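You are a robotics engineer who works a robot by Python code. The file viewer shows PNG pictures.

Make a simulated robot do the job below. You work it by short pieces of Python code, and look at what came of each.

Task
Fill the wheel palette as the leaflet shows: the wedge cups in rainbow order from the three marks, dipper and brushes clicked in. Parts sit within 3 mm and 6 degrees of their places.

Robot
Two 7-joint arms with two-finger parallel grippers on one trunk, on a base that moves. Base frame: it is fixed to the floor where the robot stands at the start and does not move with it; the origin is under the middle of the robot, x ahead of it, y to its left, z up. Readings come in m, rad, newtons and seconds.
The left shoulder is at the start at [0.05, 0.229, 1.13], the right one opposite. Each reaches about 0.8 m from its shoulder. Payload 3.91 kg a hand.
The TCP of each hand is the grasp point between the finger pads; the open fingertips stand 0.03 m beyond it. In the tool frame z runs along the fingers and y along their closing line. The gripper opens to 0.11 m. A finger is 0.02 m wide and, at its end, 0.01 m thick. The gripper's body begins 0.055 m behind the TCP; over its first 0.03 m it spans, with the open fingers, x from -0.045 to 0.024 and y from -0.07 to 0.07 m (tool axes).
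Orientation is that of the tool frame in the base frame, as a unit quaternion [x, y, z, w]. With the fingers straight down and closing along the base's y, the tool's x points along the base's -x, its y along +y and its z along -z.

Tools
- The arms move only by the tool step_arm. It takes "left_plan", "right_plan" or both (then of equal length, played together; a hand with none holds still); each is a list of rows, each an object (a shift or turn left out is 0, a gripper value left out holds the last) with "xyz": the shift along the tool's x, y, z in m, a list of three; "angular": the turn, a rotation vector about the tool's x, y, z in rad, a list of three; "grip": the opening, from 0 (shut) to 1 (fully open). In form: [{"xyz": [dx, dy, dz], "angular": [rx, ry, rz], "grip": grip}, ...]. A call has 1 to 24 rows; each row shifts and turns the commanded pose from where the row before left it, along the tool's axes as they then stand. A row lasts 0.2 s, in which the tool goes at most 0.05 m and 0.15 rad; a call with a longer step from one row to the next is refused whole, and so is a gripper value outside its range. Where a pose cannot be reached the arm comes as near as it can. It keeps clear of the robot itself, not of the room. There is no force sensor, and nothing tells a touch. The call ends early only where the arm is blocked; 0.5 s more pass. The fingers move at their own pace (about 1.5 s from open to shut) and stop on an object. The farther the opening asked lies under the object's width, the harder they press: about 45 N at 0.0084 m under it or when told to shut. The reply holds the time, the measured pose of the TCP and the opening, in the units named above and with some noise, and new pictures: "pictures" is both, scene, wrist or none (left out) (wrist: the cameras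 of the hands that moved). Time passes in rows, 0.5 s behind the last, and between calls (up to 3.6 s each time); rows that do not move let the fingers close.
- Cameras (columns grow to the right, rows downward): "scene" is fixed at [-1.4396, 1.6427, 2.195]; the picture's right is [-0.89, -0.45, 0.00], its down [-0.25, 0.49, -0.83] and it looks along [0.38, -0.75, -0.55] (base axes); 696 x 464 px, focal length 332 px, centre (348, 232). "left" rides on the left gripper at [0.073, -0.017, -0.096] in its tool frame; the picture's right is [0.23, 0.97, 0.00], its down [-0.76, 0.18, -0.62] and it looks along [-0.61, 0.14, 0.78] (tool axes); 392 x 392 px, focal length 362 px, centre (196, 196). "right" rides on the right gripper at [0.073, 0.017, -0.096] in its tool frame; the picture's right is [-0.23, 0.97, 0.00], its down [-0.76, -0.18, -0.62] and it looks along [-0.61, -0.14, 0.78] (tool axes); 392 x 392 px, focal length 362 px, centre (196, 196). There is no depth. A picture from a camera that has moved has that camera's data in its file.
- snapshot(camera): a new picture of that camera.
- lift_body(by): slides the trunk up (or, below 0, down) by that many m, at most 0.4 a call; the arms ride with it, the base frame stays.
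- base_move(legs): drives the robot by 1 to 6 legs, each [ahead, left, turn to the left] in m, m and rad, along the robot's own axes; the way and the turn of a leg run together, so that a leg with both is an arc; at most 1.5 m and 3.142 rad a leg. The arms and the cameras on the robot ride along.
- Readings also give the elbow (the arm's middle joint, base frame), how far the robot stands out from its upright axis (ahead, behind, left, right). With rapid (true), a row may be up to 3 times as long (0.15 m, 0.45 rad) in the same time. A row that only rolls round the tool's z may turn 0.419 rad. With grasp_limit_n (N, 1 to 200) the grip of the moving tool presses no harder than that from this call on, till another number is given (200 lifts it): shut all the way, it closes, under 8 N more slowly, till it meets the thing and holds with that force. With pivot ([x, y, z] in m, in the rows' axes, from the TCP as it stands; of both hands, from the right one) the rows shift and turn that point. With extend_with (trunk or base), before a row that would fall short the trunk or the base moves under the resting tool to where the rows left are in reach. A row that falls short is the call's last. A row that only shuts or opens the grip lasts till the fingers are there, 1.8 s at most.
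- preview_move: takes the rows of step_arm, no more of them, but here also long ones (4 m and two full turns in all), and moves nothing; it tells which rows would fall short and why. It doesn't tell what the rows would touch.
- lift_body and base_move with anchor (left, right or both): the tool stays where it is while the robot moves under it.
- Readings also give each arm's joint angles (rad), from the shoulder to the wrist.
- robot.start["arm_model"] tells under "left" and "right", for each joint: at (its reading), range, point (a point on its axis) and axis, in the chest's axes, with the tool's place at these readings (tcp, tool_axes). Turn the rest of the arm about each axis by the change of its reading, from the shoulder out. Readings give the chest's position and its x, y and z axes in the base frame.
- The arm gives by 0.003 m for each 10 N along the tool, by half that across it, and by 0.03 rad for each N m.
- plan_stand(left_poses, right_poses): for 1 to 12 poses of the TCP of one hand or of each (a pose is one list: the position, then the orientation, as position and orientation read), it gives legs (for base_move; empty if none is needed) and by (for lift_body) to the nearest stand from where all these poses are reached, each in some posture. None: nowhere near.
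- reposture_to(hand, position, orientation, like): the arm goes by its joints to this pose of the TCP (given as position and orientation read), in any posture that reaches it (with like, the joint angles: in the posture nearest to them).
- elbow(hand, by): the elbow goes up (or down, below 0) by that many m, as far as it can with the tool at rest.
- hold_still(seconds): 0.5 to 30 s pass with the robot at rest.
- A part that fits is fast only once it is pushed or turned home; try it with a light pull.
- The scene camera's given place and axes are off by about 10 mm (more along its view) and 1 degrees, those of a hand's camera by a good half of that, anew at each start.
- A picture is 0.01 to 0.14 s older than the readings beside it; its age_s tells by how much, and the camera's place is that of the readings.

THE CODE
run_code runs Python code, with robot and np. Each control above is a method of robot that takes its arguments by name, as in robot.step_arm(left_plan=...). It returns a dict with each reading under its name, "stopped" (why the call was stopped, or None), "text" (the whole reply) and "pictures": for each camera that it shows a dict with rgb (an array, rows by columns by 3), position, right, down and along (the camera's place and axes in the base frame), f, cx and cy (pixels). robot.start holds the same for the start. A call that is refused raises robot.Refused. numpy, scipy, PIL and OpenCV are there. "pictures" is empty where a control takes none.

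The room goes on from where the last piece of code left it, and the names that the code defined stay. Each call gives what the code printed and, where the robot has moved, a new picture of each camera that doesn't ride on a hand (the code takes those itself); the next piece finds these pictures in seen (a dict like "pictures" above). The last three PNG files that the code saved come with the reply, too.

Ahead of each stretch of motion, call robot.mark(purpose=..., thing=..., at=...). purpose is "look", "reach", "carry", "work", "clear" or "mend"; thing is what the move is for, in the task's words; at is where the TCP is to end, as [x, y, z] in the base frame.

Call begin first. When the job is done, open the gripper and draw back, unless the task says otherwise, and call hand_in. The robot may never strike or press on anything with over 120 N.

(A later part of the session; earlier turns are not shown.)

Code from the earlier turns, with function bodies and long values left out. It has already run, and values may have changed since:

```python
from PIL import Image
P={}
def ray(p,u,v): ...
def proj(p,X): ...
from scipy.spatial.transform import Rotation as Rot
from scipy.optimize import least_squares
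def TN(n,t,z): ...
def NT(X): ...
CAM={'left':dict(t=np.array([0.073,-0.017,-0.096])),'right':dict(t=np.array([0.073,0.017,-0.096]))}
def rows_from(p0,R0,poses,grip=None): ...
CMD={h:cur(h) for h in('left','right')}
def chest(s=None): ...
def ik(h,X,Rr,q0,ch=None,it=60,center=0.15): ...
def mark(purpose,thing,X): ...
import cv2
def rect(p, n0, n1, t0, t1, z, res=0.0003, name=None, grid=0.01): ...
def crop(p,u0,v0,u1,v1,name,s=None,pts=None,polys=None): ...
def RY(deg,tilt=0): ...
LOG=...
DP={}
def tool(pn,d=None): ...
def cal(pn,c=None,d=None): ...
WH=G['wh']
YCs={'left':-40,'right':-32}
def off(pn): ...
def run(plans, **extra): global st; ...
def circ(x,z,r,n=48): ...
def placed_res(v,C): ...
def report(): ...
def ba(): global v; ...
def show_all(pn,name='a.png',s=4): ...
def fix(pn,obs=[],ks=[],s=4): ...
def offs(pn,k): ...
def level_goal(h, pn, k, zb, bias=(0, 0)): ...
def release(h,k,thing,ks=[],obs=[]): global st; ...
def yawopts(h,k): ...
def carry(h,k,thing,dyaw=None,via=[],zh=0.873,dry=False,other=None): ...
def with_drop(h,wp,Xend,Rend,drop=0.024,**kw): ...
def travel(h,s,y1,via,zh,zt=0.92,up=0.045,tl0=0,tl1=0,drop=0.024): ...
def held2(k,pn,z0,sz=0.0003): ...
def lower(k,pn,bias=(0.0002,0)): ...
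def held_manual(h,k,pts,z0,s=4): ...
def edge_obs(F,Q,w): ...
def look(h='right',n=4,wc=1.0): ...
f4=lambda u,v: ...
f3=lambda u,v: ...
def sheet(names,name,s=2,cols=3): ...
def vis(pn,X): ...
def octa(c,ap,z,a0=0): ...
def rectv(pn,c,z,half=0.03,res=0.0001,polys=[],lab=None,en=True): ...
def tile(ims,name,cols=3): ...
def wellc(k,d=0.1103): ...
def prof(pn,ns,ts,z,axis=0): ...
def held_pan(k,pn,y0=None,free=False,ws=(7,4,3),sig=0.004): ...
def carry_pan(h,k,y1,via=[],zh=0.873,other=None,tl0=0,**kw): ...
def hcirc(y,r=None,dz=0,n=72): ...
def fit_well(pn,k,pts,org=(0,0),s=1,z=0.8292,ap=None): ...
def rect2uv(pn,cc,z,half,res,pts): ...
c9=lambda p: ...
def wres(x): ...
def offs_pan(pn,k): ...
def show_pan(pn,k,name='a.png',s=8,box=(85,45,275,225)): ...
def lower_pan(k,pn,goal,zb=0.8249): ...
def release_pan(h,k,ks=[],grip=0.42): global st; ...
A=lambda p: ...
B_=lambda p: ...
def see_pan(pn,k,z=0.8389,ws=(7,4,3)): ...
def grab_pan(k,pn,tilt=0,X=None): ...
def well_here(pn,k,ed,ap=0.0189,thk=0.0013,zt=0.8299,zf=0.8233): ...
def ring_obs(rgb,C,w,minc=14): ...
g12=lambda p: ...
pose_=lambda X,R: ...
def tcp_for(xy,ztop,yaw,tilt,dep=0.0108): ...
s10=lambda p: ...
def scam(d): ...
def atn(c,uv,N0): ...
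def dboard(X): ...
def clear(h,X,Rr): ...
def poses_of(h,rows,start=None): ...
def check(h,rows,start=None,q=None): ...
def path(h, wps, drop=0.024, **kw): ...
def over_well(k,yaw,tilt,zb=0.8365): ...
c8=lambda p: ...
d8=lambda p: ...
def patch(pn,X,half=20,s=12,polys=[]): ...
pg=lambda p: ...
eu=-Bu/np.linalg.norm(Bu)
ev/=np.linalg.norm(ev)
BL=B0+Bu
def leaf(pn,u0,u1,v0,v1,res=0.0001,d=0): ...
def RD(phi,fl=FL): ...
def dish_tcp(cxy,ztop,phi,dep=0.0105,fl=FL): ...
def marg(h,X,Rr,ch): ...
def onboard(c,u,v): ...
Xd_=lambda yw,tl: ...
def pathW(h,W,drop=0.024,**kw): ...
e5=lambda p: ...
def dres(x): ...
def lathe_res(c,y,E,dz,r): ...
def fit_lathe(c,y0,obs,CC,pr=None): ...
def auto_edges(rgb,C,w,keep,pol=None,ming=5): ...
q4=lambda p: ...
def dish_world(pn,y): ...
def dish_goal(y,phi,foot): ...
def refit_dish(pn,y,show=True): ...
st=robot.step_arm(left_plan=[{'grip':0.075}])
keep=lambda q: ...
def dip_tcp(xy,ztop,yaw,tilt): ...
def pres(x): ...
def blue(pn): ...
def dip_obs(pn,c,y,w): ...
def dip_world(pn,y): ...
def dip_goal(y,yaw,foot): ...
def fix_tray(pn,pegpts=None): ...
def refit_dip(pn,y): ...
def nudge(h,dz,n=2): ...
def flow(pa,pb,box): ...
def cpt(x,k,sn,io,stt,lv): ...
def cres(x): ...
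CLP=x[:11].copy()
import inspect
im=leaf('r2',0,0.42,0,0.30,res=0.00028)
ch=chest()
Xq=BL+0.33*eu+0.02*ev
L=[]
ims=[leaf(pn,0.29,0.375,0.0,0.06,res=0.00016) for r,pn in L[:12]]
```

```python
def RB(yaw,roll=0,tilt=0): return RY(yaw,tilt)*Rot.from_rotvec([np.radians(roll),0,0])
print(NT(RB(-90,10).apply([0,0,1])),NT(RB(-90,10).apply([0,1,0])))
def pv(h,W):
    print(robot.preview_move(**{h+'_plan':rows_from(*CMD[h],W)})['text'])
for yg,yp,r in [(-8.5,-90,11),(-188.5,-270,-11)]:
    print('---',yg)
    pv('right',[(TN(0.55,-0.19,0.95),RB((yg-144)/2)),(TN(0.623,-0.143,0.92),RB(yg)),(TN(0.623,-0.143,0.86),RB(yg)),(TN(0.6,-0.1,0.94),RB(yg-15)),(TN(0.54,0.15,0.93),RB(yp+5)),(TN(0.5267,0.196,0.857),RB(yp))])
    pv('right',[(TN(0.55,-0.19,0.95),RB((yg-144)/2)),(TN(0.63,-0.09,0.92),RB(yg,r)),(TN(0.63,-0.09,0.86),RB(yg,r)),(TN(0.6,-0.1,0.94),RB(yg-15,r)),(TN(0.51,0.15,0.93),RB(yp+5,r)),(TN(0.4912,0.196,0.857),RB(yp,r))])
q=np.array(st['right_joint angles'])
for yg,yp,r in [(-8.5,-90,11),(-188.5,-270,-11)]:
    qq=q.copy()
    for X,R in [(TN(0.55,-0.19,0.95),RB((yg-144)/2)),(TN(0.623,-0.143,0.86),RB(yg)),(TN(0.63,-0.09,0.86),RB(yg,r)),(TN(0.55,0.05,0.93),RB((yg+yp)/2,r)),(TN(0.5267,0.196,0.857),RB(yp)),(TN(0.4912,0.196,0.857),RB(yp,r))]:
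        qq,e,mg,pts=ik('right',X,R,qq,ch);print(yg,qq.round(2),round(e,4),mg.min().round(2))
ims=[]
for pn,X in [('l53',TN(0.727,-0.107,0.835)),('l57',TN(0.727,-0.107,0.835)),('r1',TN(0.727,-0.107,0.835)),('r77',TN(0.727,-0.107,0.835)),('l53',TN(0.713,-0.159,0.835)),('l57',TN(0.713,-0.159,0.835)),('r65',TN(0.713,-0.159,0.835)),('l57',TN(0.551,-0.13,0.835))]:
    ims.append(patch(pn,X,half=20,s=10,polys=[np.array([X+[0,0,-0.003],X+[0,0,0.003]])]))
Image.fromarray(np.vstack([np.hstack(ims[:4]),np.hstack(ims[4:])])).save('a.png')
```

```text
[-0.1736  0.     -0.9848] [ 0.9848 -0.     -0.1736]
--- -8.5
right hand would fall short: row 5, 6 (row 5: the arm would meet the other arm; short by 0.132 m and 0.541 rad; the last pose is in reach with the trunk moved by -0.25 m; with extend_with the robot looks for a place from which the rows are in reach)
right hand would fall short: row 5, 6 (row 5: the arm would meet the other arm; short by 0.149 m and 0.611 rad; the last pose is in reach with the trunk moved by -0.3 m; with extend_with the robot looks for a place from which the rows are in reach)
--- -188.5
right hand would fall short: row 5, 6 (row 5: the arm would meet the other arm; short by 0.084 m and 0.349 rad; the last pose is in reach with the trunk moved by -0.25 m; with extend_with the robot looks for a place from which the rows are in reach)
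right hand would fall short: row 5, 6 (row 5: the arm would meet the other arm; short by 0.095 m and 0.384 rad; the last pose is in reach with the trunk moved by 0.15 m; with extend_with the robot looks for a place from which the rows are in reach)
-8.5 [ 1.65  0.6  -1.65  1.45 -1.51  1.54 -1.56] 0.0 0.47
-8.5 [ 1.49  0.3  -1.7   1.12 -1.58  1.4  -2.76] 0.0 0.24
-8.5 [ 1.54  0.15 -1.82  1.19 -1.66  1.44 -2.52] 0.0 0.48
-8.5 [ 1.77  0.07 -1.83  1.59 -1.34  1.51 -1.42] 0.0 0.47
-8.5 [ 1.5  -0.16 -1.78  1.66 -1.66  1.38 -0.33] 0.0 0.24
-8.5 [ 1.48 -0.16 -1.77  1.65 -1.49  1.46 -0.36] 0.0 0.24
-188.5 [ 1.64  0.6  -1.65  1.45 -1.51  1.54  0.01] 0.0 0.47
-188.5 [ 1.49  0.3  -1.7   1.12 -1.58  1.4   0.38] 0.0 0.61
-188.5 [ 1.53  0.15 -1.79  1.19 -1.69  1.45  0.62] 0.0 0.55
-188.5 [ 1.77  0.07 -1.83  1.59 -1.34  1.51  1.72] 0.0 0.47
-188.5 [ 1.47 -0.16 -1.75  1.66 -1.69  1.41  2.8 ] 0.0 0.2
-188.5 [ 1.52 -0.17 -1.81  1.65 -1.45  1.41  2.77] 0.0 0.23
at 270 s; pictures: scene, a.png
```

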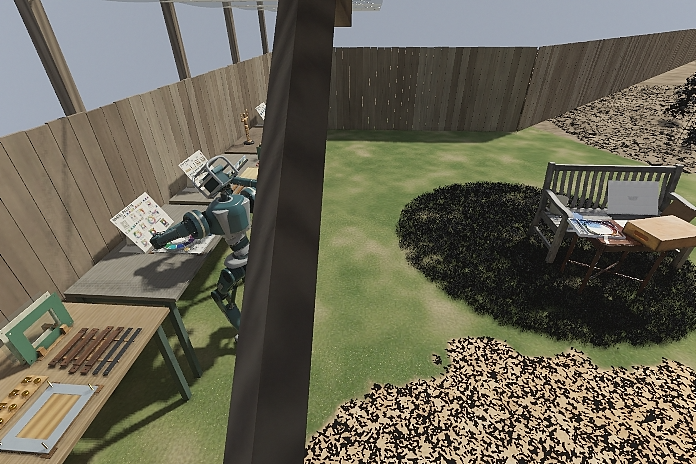

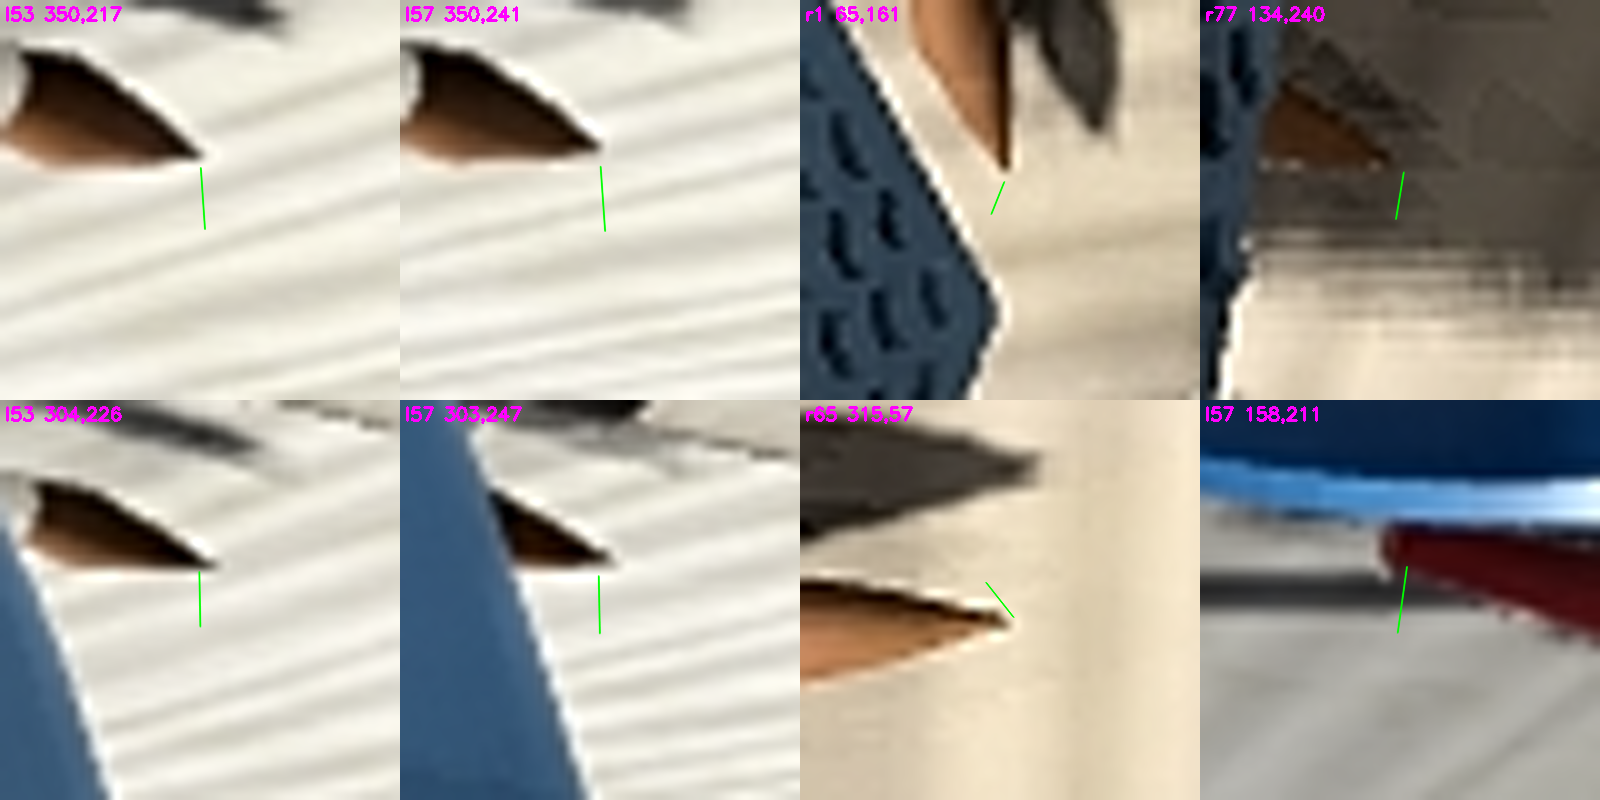

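```python
def tr(obs):
    A=np.zeros((3,3));b=np.zeros(3)
    for pn,uv in obs:
        c=cal(pn);d=ray(c,*uv) if len(inspect.signature(ray).parameters)==3 else ray(c,uv)
        d=np.array(d[1] if isinstance(d,tuple) else d);d=d/np.linalg.norm(d);M=np.eye(3)-np.outer(d,d);A+=M;b+=M@c['position']
    X=np.linalg.solve(A,b);print(NT(X).round(4),[(pn,(proj(cal(pn),X)-uv).round(1).tolist()) for pn,uv in obs]);return X
bt=tr([('l53',(370.5,232.8)),('l57',(370.4,256)),('r1',(85.7,178.5)),('r77',(153.5,256.3))])
rt=tr([('l53',(326,242.7)),('l57',(324.7,263.2)),('r65',(336.2,79.6))])
re_=tr([('l57',(176.2,225.7)),('r65',(82.5,90.2))])
im=rect(cal('r65'),0.54,0.73,-0.18,-0.09,0.831,res=0.00016);im2=rect(cal('r1'),0.55,0.74,-0.14,-0.05,0.832,res=0.00016)
Image.fromarray(np.hstack([im2,im])).save('a.png')
```

```text
[ 0.7266 -0.1064  0.8312] [('l53', [-0.4, -0.1]), ('l57', [-0.4, 0.6]), ('r1', [0.2, -0.2]), ('r77', [0.6, -0.3])]
[ 0.7167 -0.1625  0.8296] [('l53', [-1.0, -0.3]), ('l57', [-0.7, 0.3]), ('r65', [2.2, -1.9])]
[ 0.5486 -0.1313  0.8304] [('l57', [-0.3, 0.1]), ('r65', [0.3, -0.2])]
at 270 s; pictures: a.png
```

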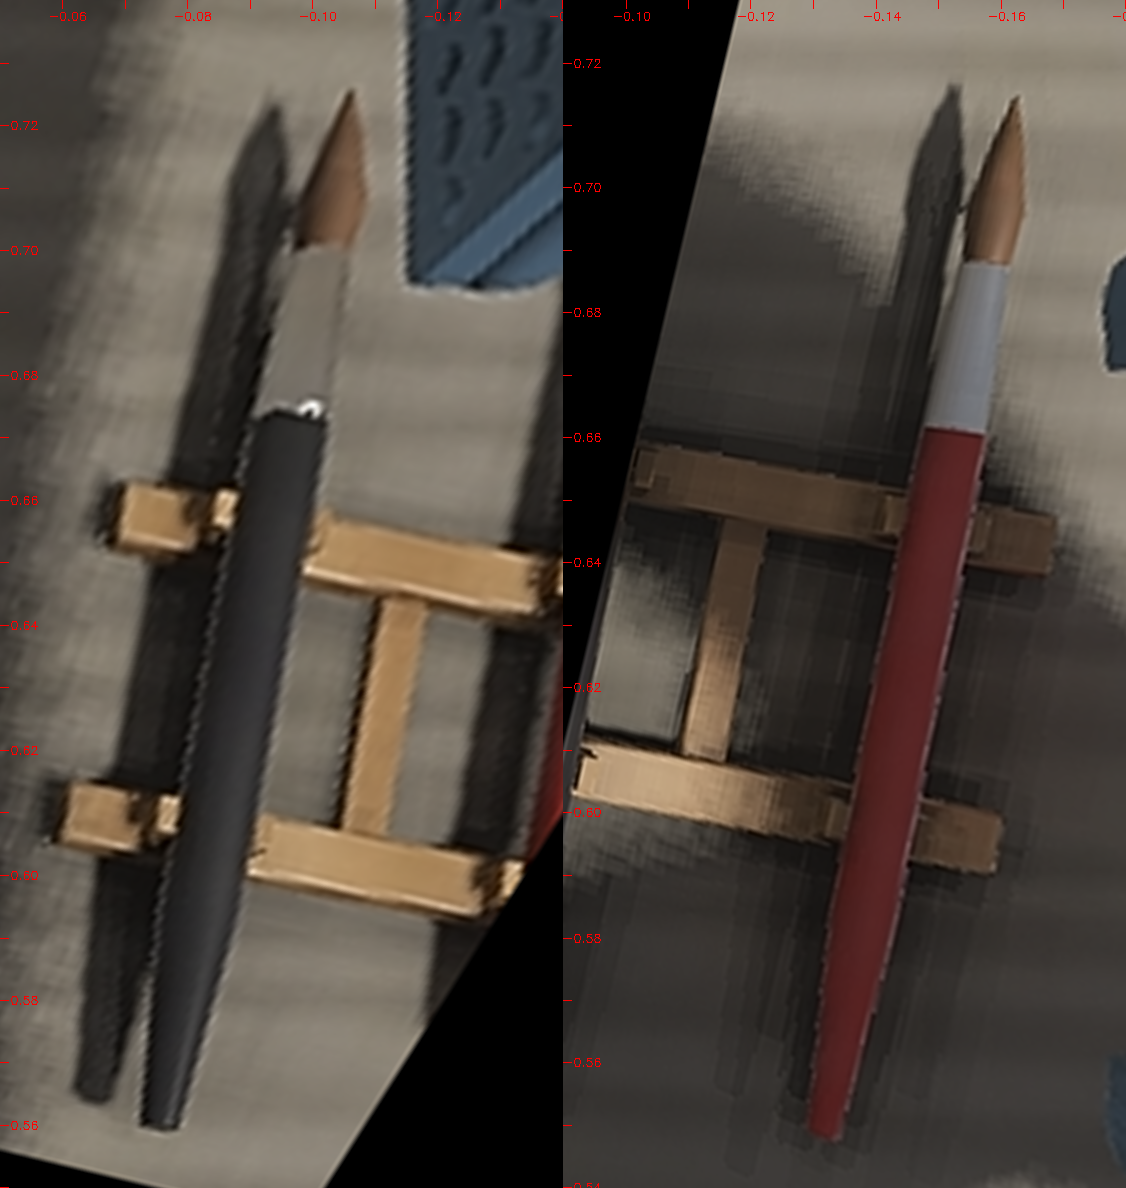

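```python
Wl=[(0.508,0.085,0.935,-87,30),(0.56,0.23,0.955,-103,24),(0.63,0.37,0.94,-118,20)]
W=[(TN(*w[:3]),RY(*w[3:])) for w in Wl]
rows,end,ok=pathW('left',W,drop=0)
Rt=W[-1][1].as_matrix();c=dict(P['l57']);Rc=Rt@CAM['left']['R'];c['position']=W[-1][0]+Rt@CAM['left']['t'];c['right'],c['down'],c['along']=Rc.T
print(proj(c,np.array([TN(n,t,0.83) for n in(0.5267,0.4912) for t in(0.271,0.22,0.17,0.10)])).round(0))
print(ok)
```

```text
rows 10 leaflet 0.222 fence 0.422 forearm 0.232 joint margin -1.00 q [ 1.16  1.78 -1.26  2.32  1.86 -1.24 -0.97]
every row is in reach
[[115. 154.]
 [141. 189.]
 [160. 216.]
 [181. 245.]
 [ 76. 159.]
 [105. 193.]
 [128. 218.]
 [153. 246.]]
True
at 270 s; pictures: scene
```

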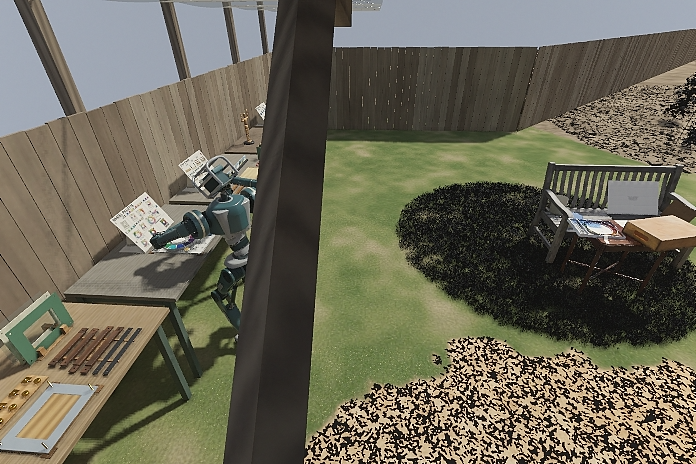

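```python
Wl=[(0.515,0.075,0.925,-88,27),(0.62,0.20,0.945,-110,20),(0.655,0.36,0.935,-133,20)]
W=[(TN(*w[:3]),RY(*w[3:])) for w in Wl]
rows,end,ok=pathW('left',W,drop=0)
Rt=W[-1][1].as_matrix();c=dict(P['l57']);Rc=Rt@CAM['left']['R'];c['position']=W[-1][0]+Rt@CAM['left']['t'];c['right'],c['down'],c['along']=Rc.T
print(proj(c,np.array([TN(n,t,0.83) for n in(0.5267,0.4912) for t in(0.271,0.22,0.17,0.10)])).round(0))
print([NT(p[0]).round(3).tolist() for p in poses_of('left',rows)])
```

```text
rows 10 leaflet 0.191 fence 0.391 forearm 0.232 joint margin 0.20 q [ 1.21  1.64 -1.28  2.18  1.88 -1.37 -1.22]
every row is in reach
[[128. 174.]
 [163. 203.]
 [191. 226.]
 [222. 252.]
 [ 96. 184.]
 [133. 211.]
 [163. 232.]
 [196. 256.]]
[[0.512, 0.065, 0.906], [0.529, 0.091, 0.925], [0.554, 0.122, 0.932], [0.581, 0.154, 0.938], [0.606, 0.186, 0.942], [0.624, 0.222, 0.943], [0.634, 0.262, 0.941], [0.643, 0.303, 0.939], [0.651, 0.344, 0.936], [0.655, 0.36, 0.935]]
at 270 s; pictures: scene
```

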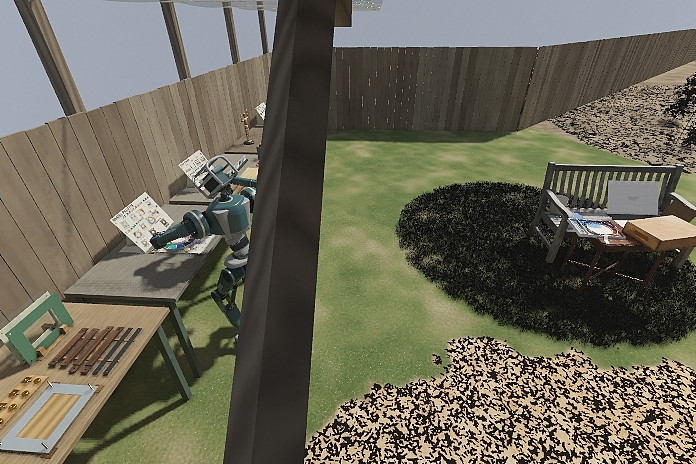

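```python
Wl=[(0.5085,0.075,0.932,-86,28),(0.62,0.20,0.945,-110,20),(0.655,0.36,0.935,-135,20)]
W=[(TN(*w[:3]),RY(*w[3:])) for w in Wl]
rows,end,ok=pathW('left',W,drop=0)
assert ok
for i,r in enumerate(rows):
    r['grip']=0.68 if i<3 else min(1.0,0.68+0.08*(i-2))
mark('clear','dipper',W[-1][0])
run({'left':([{'grip':0.68}]+rows,end)});YCs['left']=-135
pl=look('left',n=8,wc=1.0);print(pl)
c=cal(pl);crop(c,0,0,392,392,'a.png',s=3,polys=[proj(c,circ(TN(0.5085,0.053,0.8796),0.0258)) if len(inspect.signature(circ).parameters)>=2 else None] if False else None)
```

```text
rows 10 leaflet 0.191 fence 0.389 forearm 0.231 joint margin 0.18 q [ 1.21  1.63 -1.28  2.17  1.88 -1.38 -1.25]
every row is in reach
left NT [0.6566 0.3607 0.9355] err [1.1743 1.212  0.5   ] rot err [-0.28 -0.2   0.2 ] w 0.11 j [0.99, 1.641, -1.07, 2.169, 1.894, -1.363, -1.265] elb [0.559  0.6722 1.1418]
t 273.3 stopped None chest z 1.1306
l58 pic [-1.4 -0.2 -0.1] [-0.3   0.07  0.22] read [1.6 0.7 0.5] [-0.33 -0.07  0.2 ]
l58
at 273 s; pictures: scene, a.png
```

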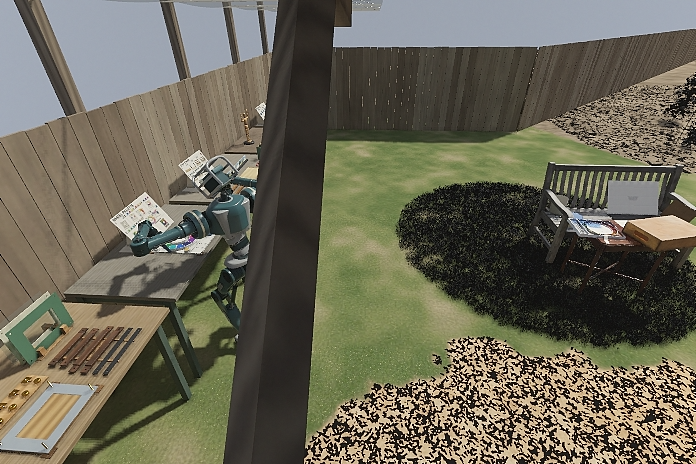

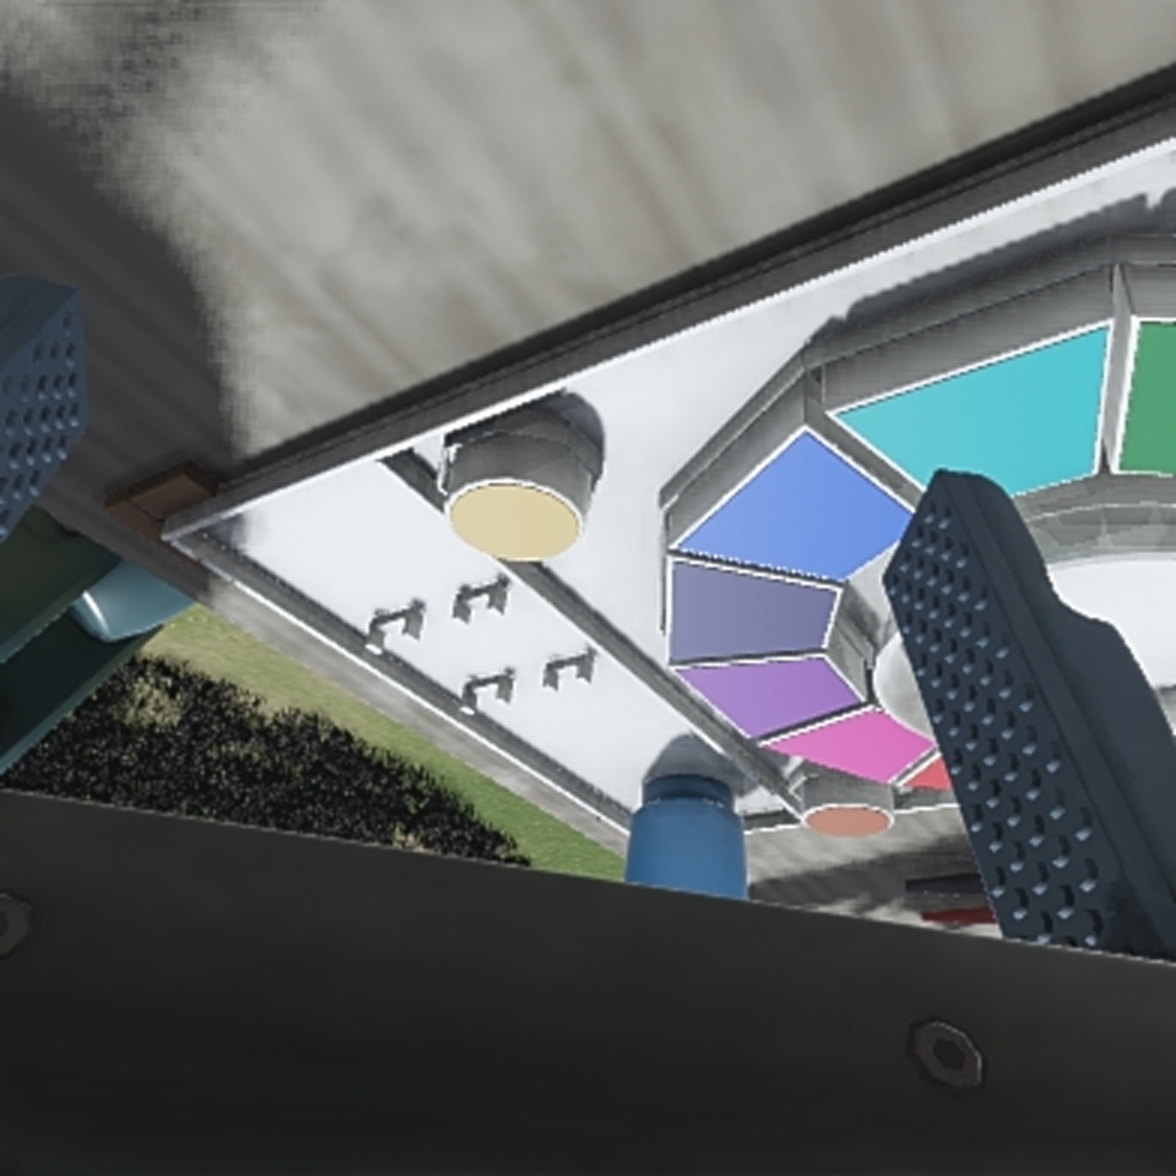

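```python
try:
    fix('l58')
except Exception as e: print('ERR',e)
print(DP.get('l58'))
def clip_polys(x=None,ks=('rl','rr','bl','br')):
    x=CLP if x is None else x;out=[]
    for k in ks:
        for sn in(-1,1):
            out.append(np.array([cpt(x,k,sn,0,-1,'p'),cpt(x,k,sn,1,-1,'p'),cpt(x,k,sn,1,1,'p'),cpt(x,k,sn,0,1,'p')]))
        out.append(np.array([cpt(x,k,-1,0,1,'p'),cpt(x,k,-1,0,1,'b'),cpt(x,k,1,0,1,'b'),cpt(x,k,1,0,1,'p'),cpt(x,k,1,1,1,'p'),cpt(x,k,1,1,1,'f'),cpt(x,k,-1,1,1,'f'),cpt(x,k,-1,1,1,'p')]))
    return out
c=cal('l58');wl=[np.array([TN(n,0.28,z),TN(n,0.05,z)]) for n in(0.475,0.546) for z in(0.830,0.8236)]
crop(c,100,170,230,270,'a.png',s=11,polys=[proj(c,p) for p in clip_polys()+wl]);crop(c,100,170,230,270,'b.png',s=11)
```

```text
pose fix [0. 0. 0.] [0. 0. 0.] res px [] edges [] 
[0. 0. 0. 0. 0. 0.]
at 273 s; pictures: a.png, b.png
```

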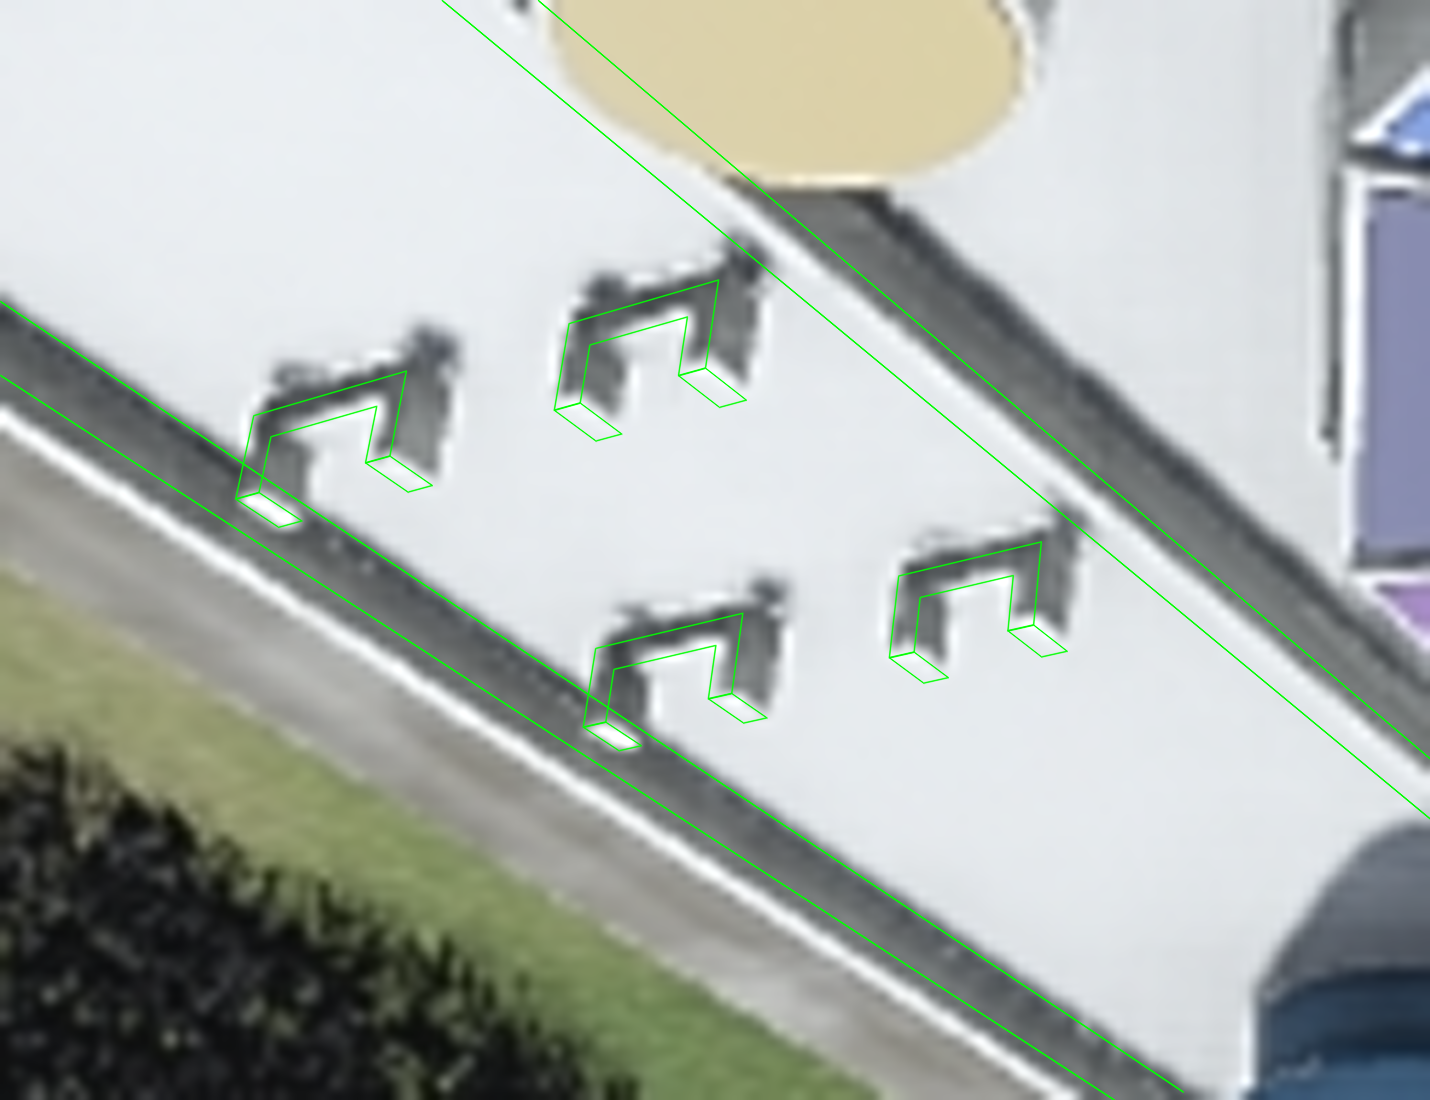

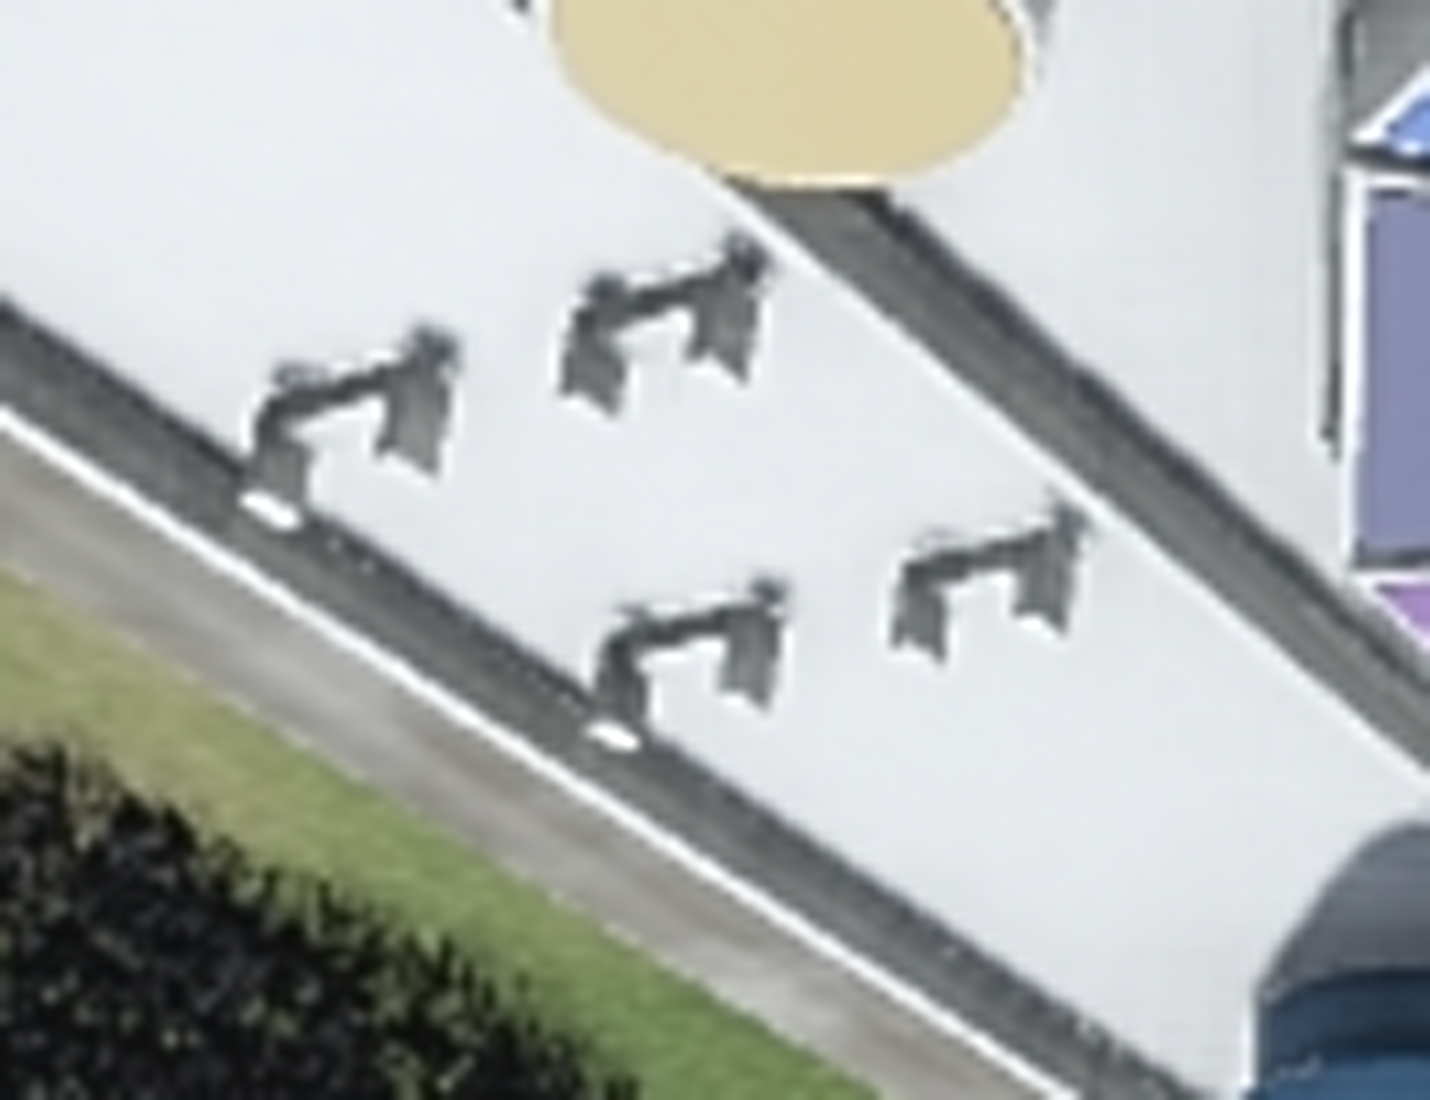

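```python
def toolrect(pn,axis,val,a0,a1,b0,b1,res=0.00008):
    c=cal(pn);Xp,Rt=tool(pn);A,B=np.meshgrid(np.arange(a0,a1,res),np.arange(b0,b1,res))
    if axis=='x':L=np.stack([np.full_like(A,val),A,B],-1)
    elif axis=='y':L=np.stack([A,np.full_like(A,val),B],-1)
    else:L=np.stack([A,B,np.full_like(A,val)],-1)
    uv=proj(c,Xp+L@Rt.T).astype(np.float32)-0.5;im=np.clip(cv2.remap(c['rgb'].astype(np.float32),uv[...,0],uv[...,1],cv2.INTER_CUBIC)*1.6,0,255).astype(np.uint8)
    for a in np.arange(np.ceil(a0/0.005),a1/0.005):
        x=int((a*0.005-a0)/res);cv2.line(im,(x,0),(x,im.shape[0]),(255,255,0),1) if a%2==0 else cv2.line(im,(x,0),(x,10),(255,255,0),1);cv2.putText(im,'%d'%(a*5),(x+2,22),0,0.45,(255,0,0),1)
    for a in np.arange(np.ceil(b0/0.005),b1/0.005):
        y=int((a*0.005-b0)/res);cv2.line(im,(0,y),(im.shape[1],y),(255,255,0),1) if a%2==0 else cv2.line(im,(0,y),(10,y),(255,255,0),1);cv2.putText(im,'%d'%(a*5),(12,y-2),0,0.45,(255,0,0),1)
    return im
w=LOG['r78']['w'];print(w)
a=toolrect('r78','x',0.009,-0.046,0.046,-0.01,0.04);b=toolrect('r78','y',-w/2,-0.02,0.02,-0.01,0.04)
Image.fromarray(np.hstack([a,b])).save('a.png')
ims=[]
for pn,X in [('l58',TN(0.475,0.25,0.828)),('l44',TN(0.475,0.24,0.828)),('l57',TN(0.475,0.04,0.828)),('r64',TN(0.475,0.17,0.828))]:
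    tt=NT(X)[1];pl=[np.array([TN(n,tt-0.004,z),TN(n,tt+0.004,z)]) for n,z in[(0.475,0.8236),(0.475,0.8325),(0.472,0.8325)]]
    ims.append(patch(pn,X,half=20,s=10,polys=pl))
Image.fromarray(np.hstack(ims)).save('b.png')
```

```text
0.0467
at 273 s; pictures: a.png, b.png
```

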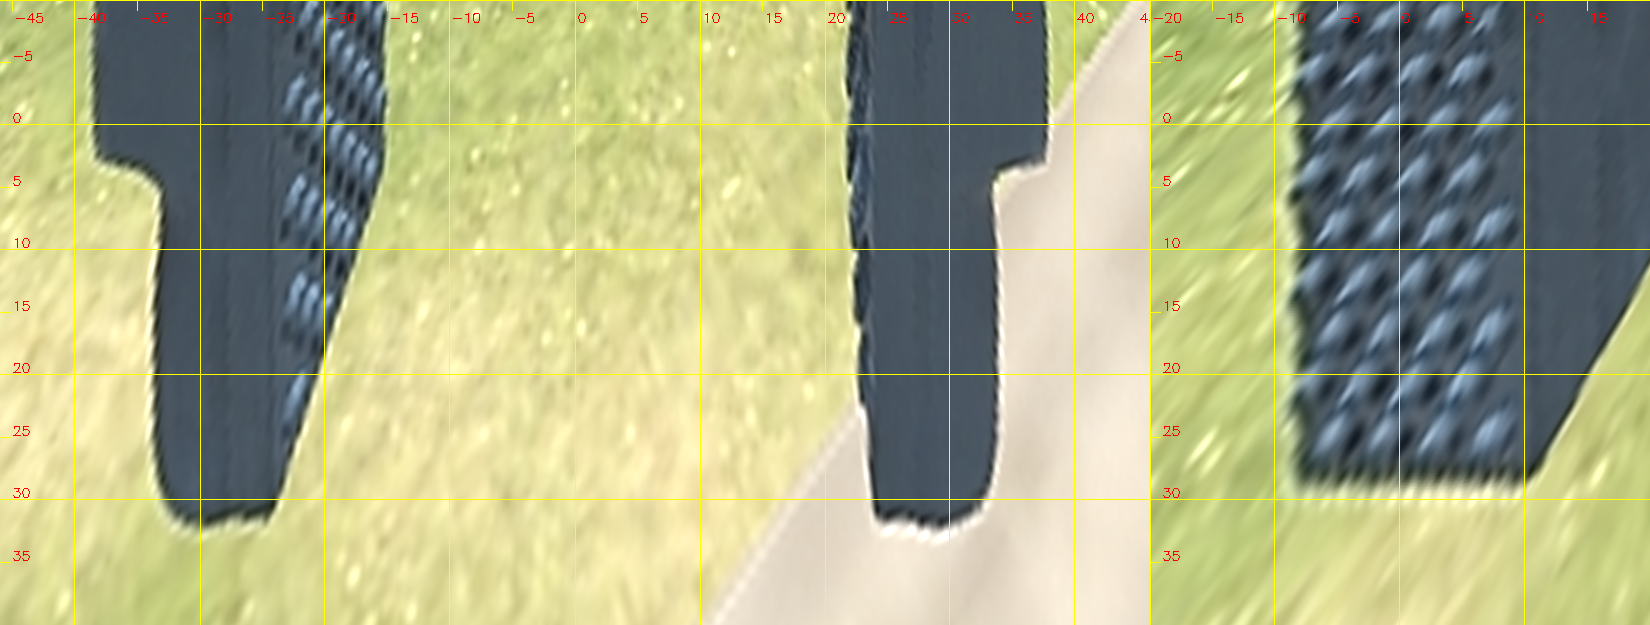

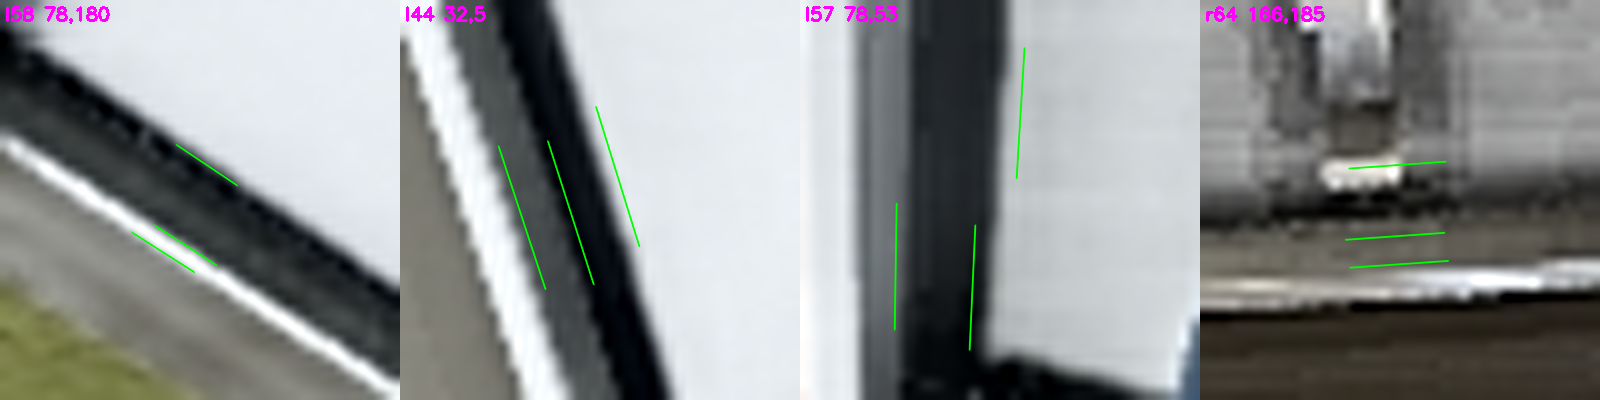

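```python
def prof(pn,tt,n0,n1,z=0.83):
    c=cal(pn);ns=np.arange(n0,n1,0.0001);ts=np.linspace(tt-0.004,tt+0.004,17)
    X=np.array([[TN(n-WH[2]*(t-0.197),t,z) for n in ns] for t in ts]);uv=proj(c,X).astype(np.float32)-0.5
    g=cv2.remap(c['rgb'].astype(np.float32).mean(2),uv[...,0],uv[...,1],cv2.INTER_CUBIC).mean(0);return ns,g,NT(c['position'])
import matplotlib
matplotlib.use('Agg')
```

```text
Traceback (most recent call last):
  File "code174", line 5, in <module>
    import matplotlib
ModuleNotFoundError: No module named 'matplotlib'
at 273 s; pictures: none, as the robot has not moved
```

```python
def prof(pn,tt,n0,n1,z=0.83):
    c=cal(pn);ns=np.arange(n0,n1,0.0001);ts=np.linspace(tt-0.004,tt+0.004,17)
    X=np.array([[TN(n-WH[2]*(t-0.197),t,z) for n in ns] for t in ts]);uv=proj(c,X).astype(np.float32)-0.5
    g=cv2.remap(c['rgb'].astype(np.float32).mean(2),uv[...,0],uv[...,1],cv2.INTER_CUBIC).mean(0);return ns,g,NT(c['position'])
from scipy.signal import find_peaks
for nm,(n0,n1),obs in [('front',(0.46,0.485),[('l58',0.25),('l58',0.13),('l44',0.24),('l57',0.04),('r64',0.13)]),('div',(0.538,0.565),[('l58',0.19),('l44',0.2),('l57',0.07),('r64',0.14)])]:
    for pn,tt in obs:
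        ns,g,cp=prof(pn,tt,n0,n1);d=np.gradient(cv2.GaussianBlur(g[None],(0,0),2)[0]);pk,_=find_peaks(np.abs(d),height=1.0)
        print(nm,pn,'slope dn/dz %.2f'%((cp[0]-(n0+0.011))/(cp[2]-0.83)),[(round(ns[i],4),round(float(d[i]),1)) for i in pk])
```

```text
front l58 slope dn/dz 1.49 [(np.float64(0.4684), 4.8), (np.float64(0.4712), -7.0), (np.float64(0.4844), 5.8)]
front l58 slope dn/dz 1.49 [(np.float64(0.4683), 4.6), (np.float64(0.4714), -5.6), (np.float64(0.4844), 4.3)]
front l44 slope dn/dz 0.42 [(np.float64(0.4665), -1.2), (np.float64(0.4676), 12.3), (np.float64(0.4703), -11.1), (np.float64(0.4734), -5.5), (np.float64(0.4746), 1.2), (np.float64(0.4767), 13.5)]
front l57 slope dn/dz 0.22 [(np.float64(0.4665), -1.0), (np.float64(0.4673), 15.0), (np.float64(0.4681), -2.0), (np.float64(0.4696), -12.8), (np.float64(0.4703), 1.6), (np.float64(0.4716), -6.7), (np.float64(0.4726), -1.1), (np.float64(0.4751), 14.3), (np.float64(0.4835), -11.0)]
front r64 slope dn/dz 0.87 [(np.float64(0.4642), -1.5), (np.float64(0.4658), 5.9), (np.float64(0.4688), -3.7), (np.float64(0.4746), -1.2), (np.float64(0.4786), 1.6)]
div l58 slope dn/dz 1.03 [(np.float64(0.5449), -2.0), (np.float64(0.5482), 4.3), (np.float64(0.5506), -8.1), (np.float64(0.5579), -2.2), (np.float64(0.5613), 6.3)]
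div l44 slope dn/dz 0.08 [(np.float64(0.5475), 2.6), (np.float64(0.55), -10.3), (np.float64(0.552), -1.4), (np.float64(0.5528), -2.5), (np.float64(0.5541), 11.8)]
div l57 slope dn/dz -0.61 [(np.float64(0.5436), 4.2), (np.float64(0.5474), 2.2), (np.float64(0.5505), -8.0), (np.float64(0.5511), 2.1), (np.float64(0.5518), -1.2), (np.float64(0.5584), 1.6)]
div r64 slope dn/dz 0.52 [(np.float64(0.5415), -1.7), (np.float64(0.5449), -1.7), (np.float64(0.546), 8.7), (np.float64(0.5475), 1.1), (np.float64(0.5486), -8.9), (np.float64(0.5497), 1.4), (np.float64(0.5522), -3.3), (np.float64(0.5532), 1.0), (np.float64(0.5547), 4.5), (np.float64(0.5556), 4.3), (np.float64(0.5581), 1.6), (np.float64(0.56), 1.6)]
at 273 s; pictures: none, as the robot has not moved
```

```python
pr=look('right',n=4,wc=1.0)
BR={'red':dict(E=np.array([0.5486,-0.1313]),a=-10.5,z=0.8305,d=0.010),'black':dict(E=np.array([0.560,-0.0757]),a=-10.45,z=0.8315,d=0.012)}
def bpt(k,s):
    b=BR[k];a=np.radians(b['a']);return TN(b['E'][0]+s*np.cos(a),b['E'][1]+s*np.sin(a),b['z'])
Xg=bpt('red',0.075)+[0,0,0.0255];print(NT(Xg))
Xh=Xg+[0,0,0.024];n0,t0,z0=NT(Xh)
rows,end,ok=path('right',[(0.55,-0.185,0.945,-170,2),(n0,t0,z0,-190.5,0)],drop=0.02)
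assert ok
for i,r in enumerate(rows):r['grip']=max(0.25,0.42-0.04*(i+1))
mark('reach','red brush',Xg)
run({'right':(rows,end)},grasp_limit_n=40);YCs['right']=-190.5
pr=look('right',n=8,wc=1.5);print(pr)
c=cal(pr);crop(c,0,0,392,392,'a.png',s=3,polys=[proj(c,np.array([bpt('red',0),bpt('red',0.1145)]))])
```

```text
r79 pic [-0.4 -0.9  1.3] [-0.02  0.12  0.02] read [ 0.5  0.6 -1.4] [-0.1   0.    0.02]
[ 0.6223 -0.145   0.856 ]
rows 9 leaflet 0.213 fence 0.419 forearm 0.296 joint margin 0.35 q [ 1.54  0.31 -1.72  1.14 -1.53  1.41  0.42]
every row is in reach
right NT [ 0.6219 -0.1444  0.8784] err [-0.5869  0.322  -1.6   ] rot err [ 0.13 -0.1   0.15] w 0.0285 j [1.295, 0.29, -1.283, 1.14, -1.895, 1.641, 0.382] elb [ 0.3263 -0.1871  1.0522]
t 275.6 stopped None chest z 1.1306
r80 pic [-0.6  0.9 -0.5] [ 0.16 -0.15  0.05] read [-0.4  0.5 -1.6] [ 0.08 -0.14  0.15]
r80
at 276 s; pictures: scene, a.png
```

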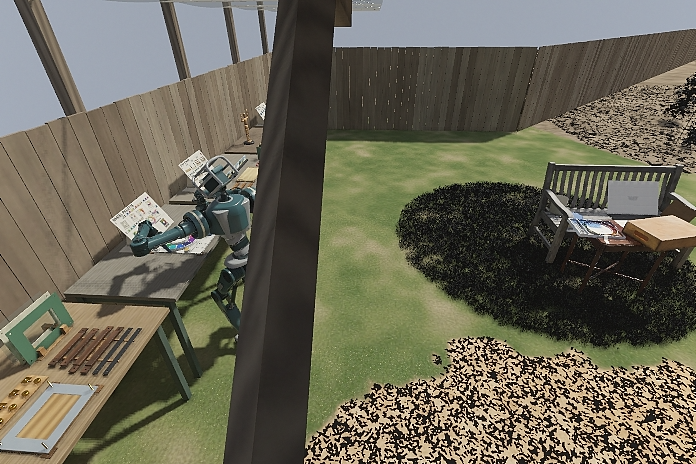

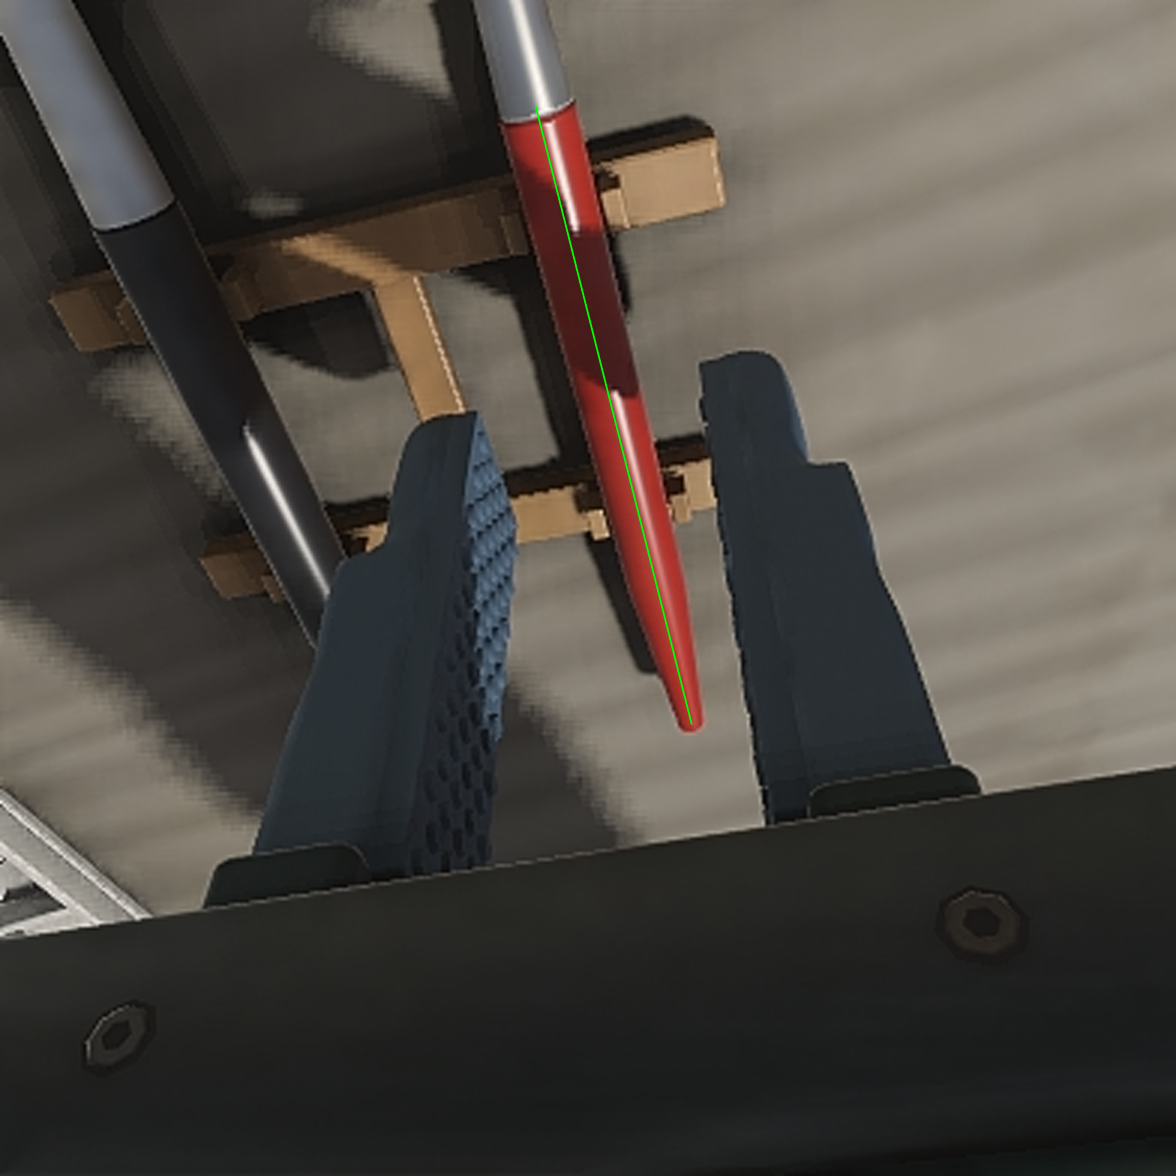

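```python
def b_sil(c,A,u,r,ss):
    C=A+np.outer(ss,u);w=np.cross(u,C-c['position']);w/=np.linalg.norm(w,axis=1)[:,None];rr=np.broadcast_to(r,len(ss))[:,None]
    return C-rr*w,C+rr*w
def b_arc(c,A,u,r,n=15,span=60):
    v=c['position']-A;v-=u*(v@u);v/=np.linalg.norm(v);w=np.cross(u,v);ph=np.radians(np.linspace(-span,span,n))
    return A+r*(np.outer(np.cos(ph),v)+np.outer(np.sin(ph),w))
def edge_find(rgb,uv,w=4,ming=6):
    tg=np.gradient(uv,axis=0);tg/=np.linalg.norm(tg,axis=1)[:,None];nr=np.stack([-tg[:,1],tg[:,0]],1);s=np.arange(-w,w+0.01,0.1)
    Q=(uv[:,None]+s[None,:,None]*nr[:,None]).astype(np.float32)-0.5
    im=cv2.remap(rgb.astype(np.float32),Q[...,0],Q[...,1],cv2.INTER_CUBIC);im=cv2.GaussianBlur(im,(0,0),sigmaX=4,sigmaY=0.01)
    g=np.linalg.norm(np.gradient(im,axis=1),axis=2)*10;i=g.argmax(1);ok=(g.max(1)>ming)&(i>2)&(i<len(s)-3)&(uv.min(1)>3)&(uv.max(1)<388)
    return uv+s[i][:,None]*nr,nr,ok
def b_model(c,x,ss):
    A=TN(*x[:3]);a=np.radians(x[3]);p=np.radians(x[4]);u=TN(np.cos(a)*np.cos(p),np.sin(a)*np.cos(p),np.sin(p))
    l,r=b_sil(c,A,u,x[5],ss);return [proj(c,l),proj(c,r),proj(c,b_arc(c,A,u,x[5]))],A,u
def fit_brush(pn,x0,ss,sig,w=4,extra=None,show=None):
    c=cal(pn);x=np.array(x0,float);sig=np.array(sig)
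    for it in range(3):
        cur_=b_model(c,x,ss)[0];E=[edge_find(c['rgb'],q,w if it==0 else 2) for q in cur_]
        def f(y):
            m,A,u=b_model(c,y,ss);r=[(((q-e)*n).sum(1))[ok]/0.6 for q,(e,n,ok) in zip(m,E)]
            return np.concatenate(r+[(y-x0)/sig]+([extra(c,A,u)] if extra else []))
        o=least_squares(f,x,x_scale=sig,loss='soft_l1');x=o.x
    print(pn,'A',x[:3].round(4),'yaw %.2f pitch %.2f dia %.2f'%(x[3],x[4],x[5]*2000),'n',[int(e[2].sum()) for e in E],'rms px %.2f'%(0.6*np.sqrt(np.mean(o.fun[:-6]**2))))
    m,A,u=b_model(c,x,ss);Xp,Rt=tool(pn);print('   in tool: A',((A-Xp)@Rt*1000).round(2),'u',(u@Rt).round(4))
    return x,m,np.vstack([e[0][e[2]] for e in E])
def x_of(k):
    A=NT(bpt(k,0.1145));return [A[0],A[1],A[2],BR[k]['a'],0,BR[k]['d']/2]
sg=[0.003,0.003,0.00002,2,0.01,0.001]
xr,m1,e1=fit_brush('r80',x_of('red'),np.linspace(-0.07,-0.003,50),sg)
xb,m2,e2=fit_brush('r80',x_of('black'),np.linspace(-0.06,-0.003,50),sg)
c=cal('r80')
# handle end seen at its far rim
A=TN(*xr[:3]);a=np.radians(xr[3]);u=TN(np.cos(a),np.sin(a),0)
end_=proj(c,b_arc(c,A-0.1145*u,u,0.0025,span=90))
crop(c,0,10,260,260,'a.png',s=5,polys=[np.vstack([q,q[::-1]]) for q in m1+m2+[end_]])
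print(off('r80'))
```

```text
r80 A [ 0.661  -0.1522  0.8305] yaw -10.69 pitch -0.00 dia 10.00 n [50, 50, 15] rms px 0.41
   in tool: A [39.63  0.51 48.96] u [1.     0.0045 0.0016]
r80 A [ 0.671  -0.0978  0.8315] yaw -10.57 pitch 0.00 dia 11.71 n [50, 50, 15] rms px 0.47
   in tool: A [ 39.64 -54.82  48.06] u [1.     0.0025 0.0016]
(array([0., 0., 0.]), Rotation.from_matrix(array([[ 1.    ,  0.001 ,  0.0009],
                            [-0.001 ,  1.    ,  0.0017],
                            [-0.0009, -0.0017,  1.    ]])))
at 276 s; pictures: a.png
```

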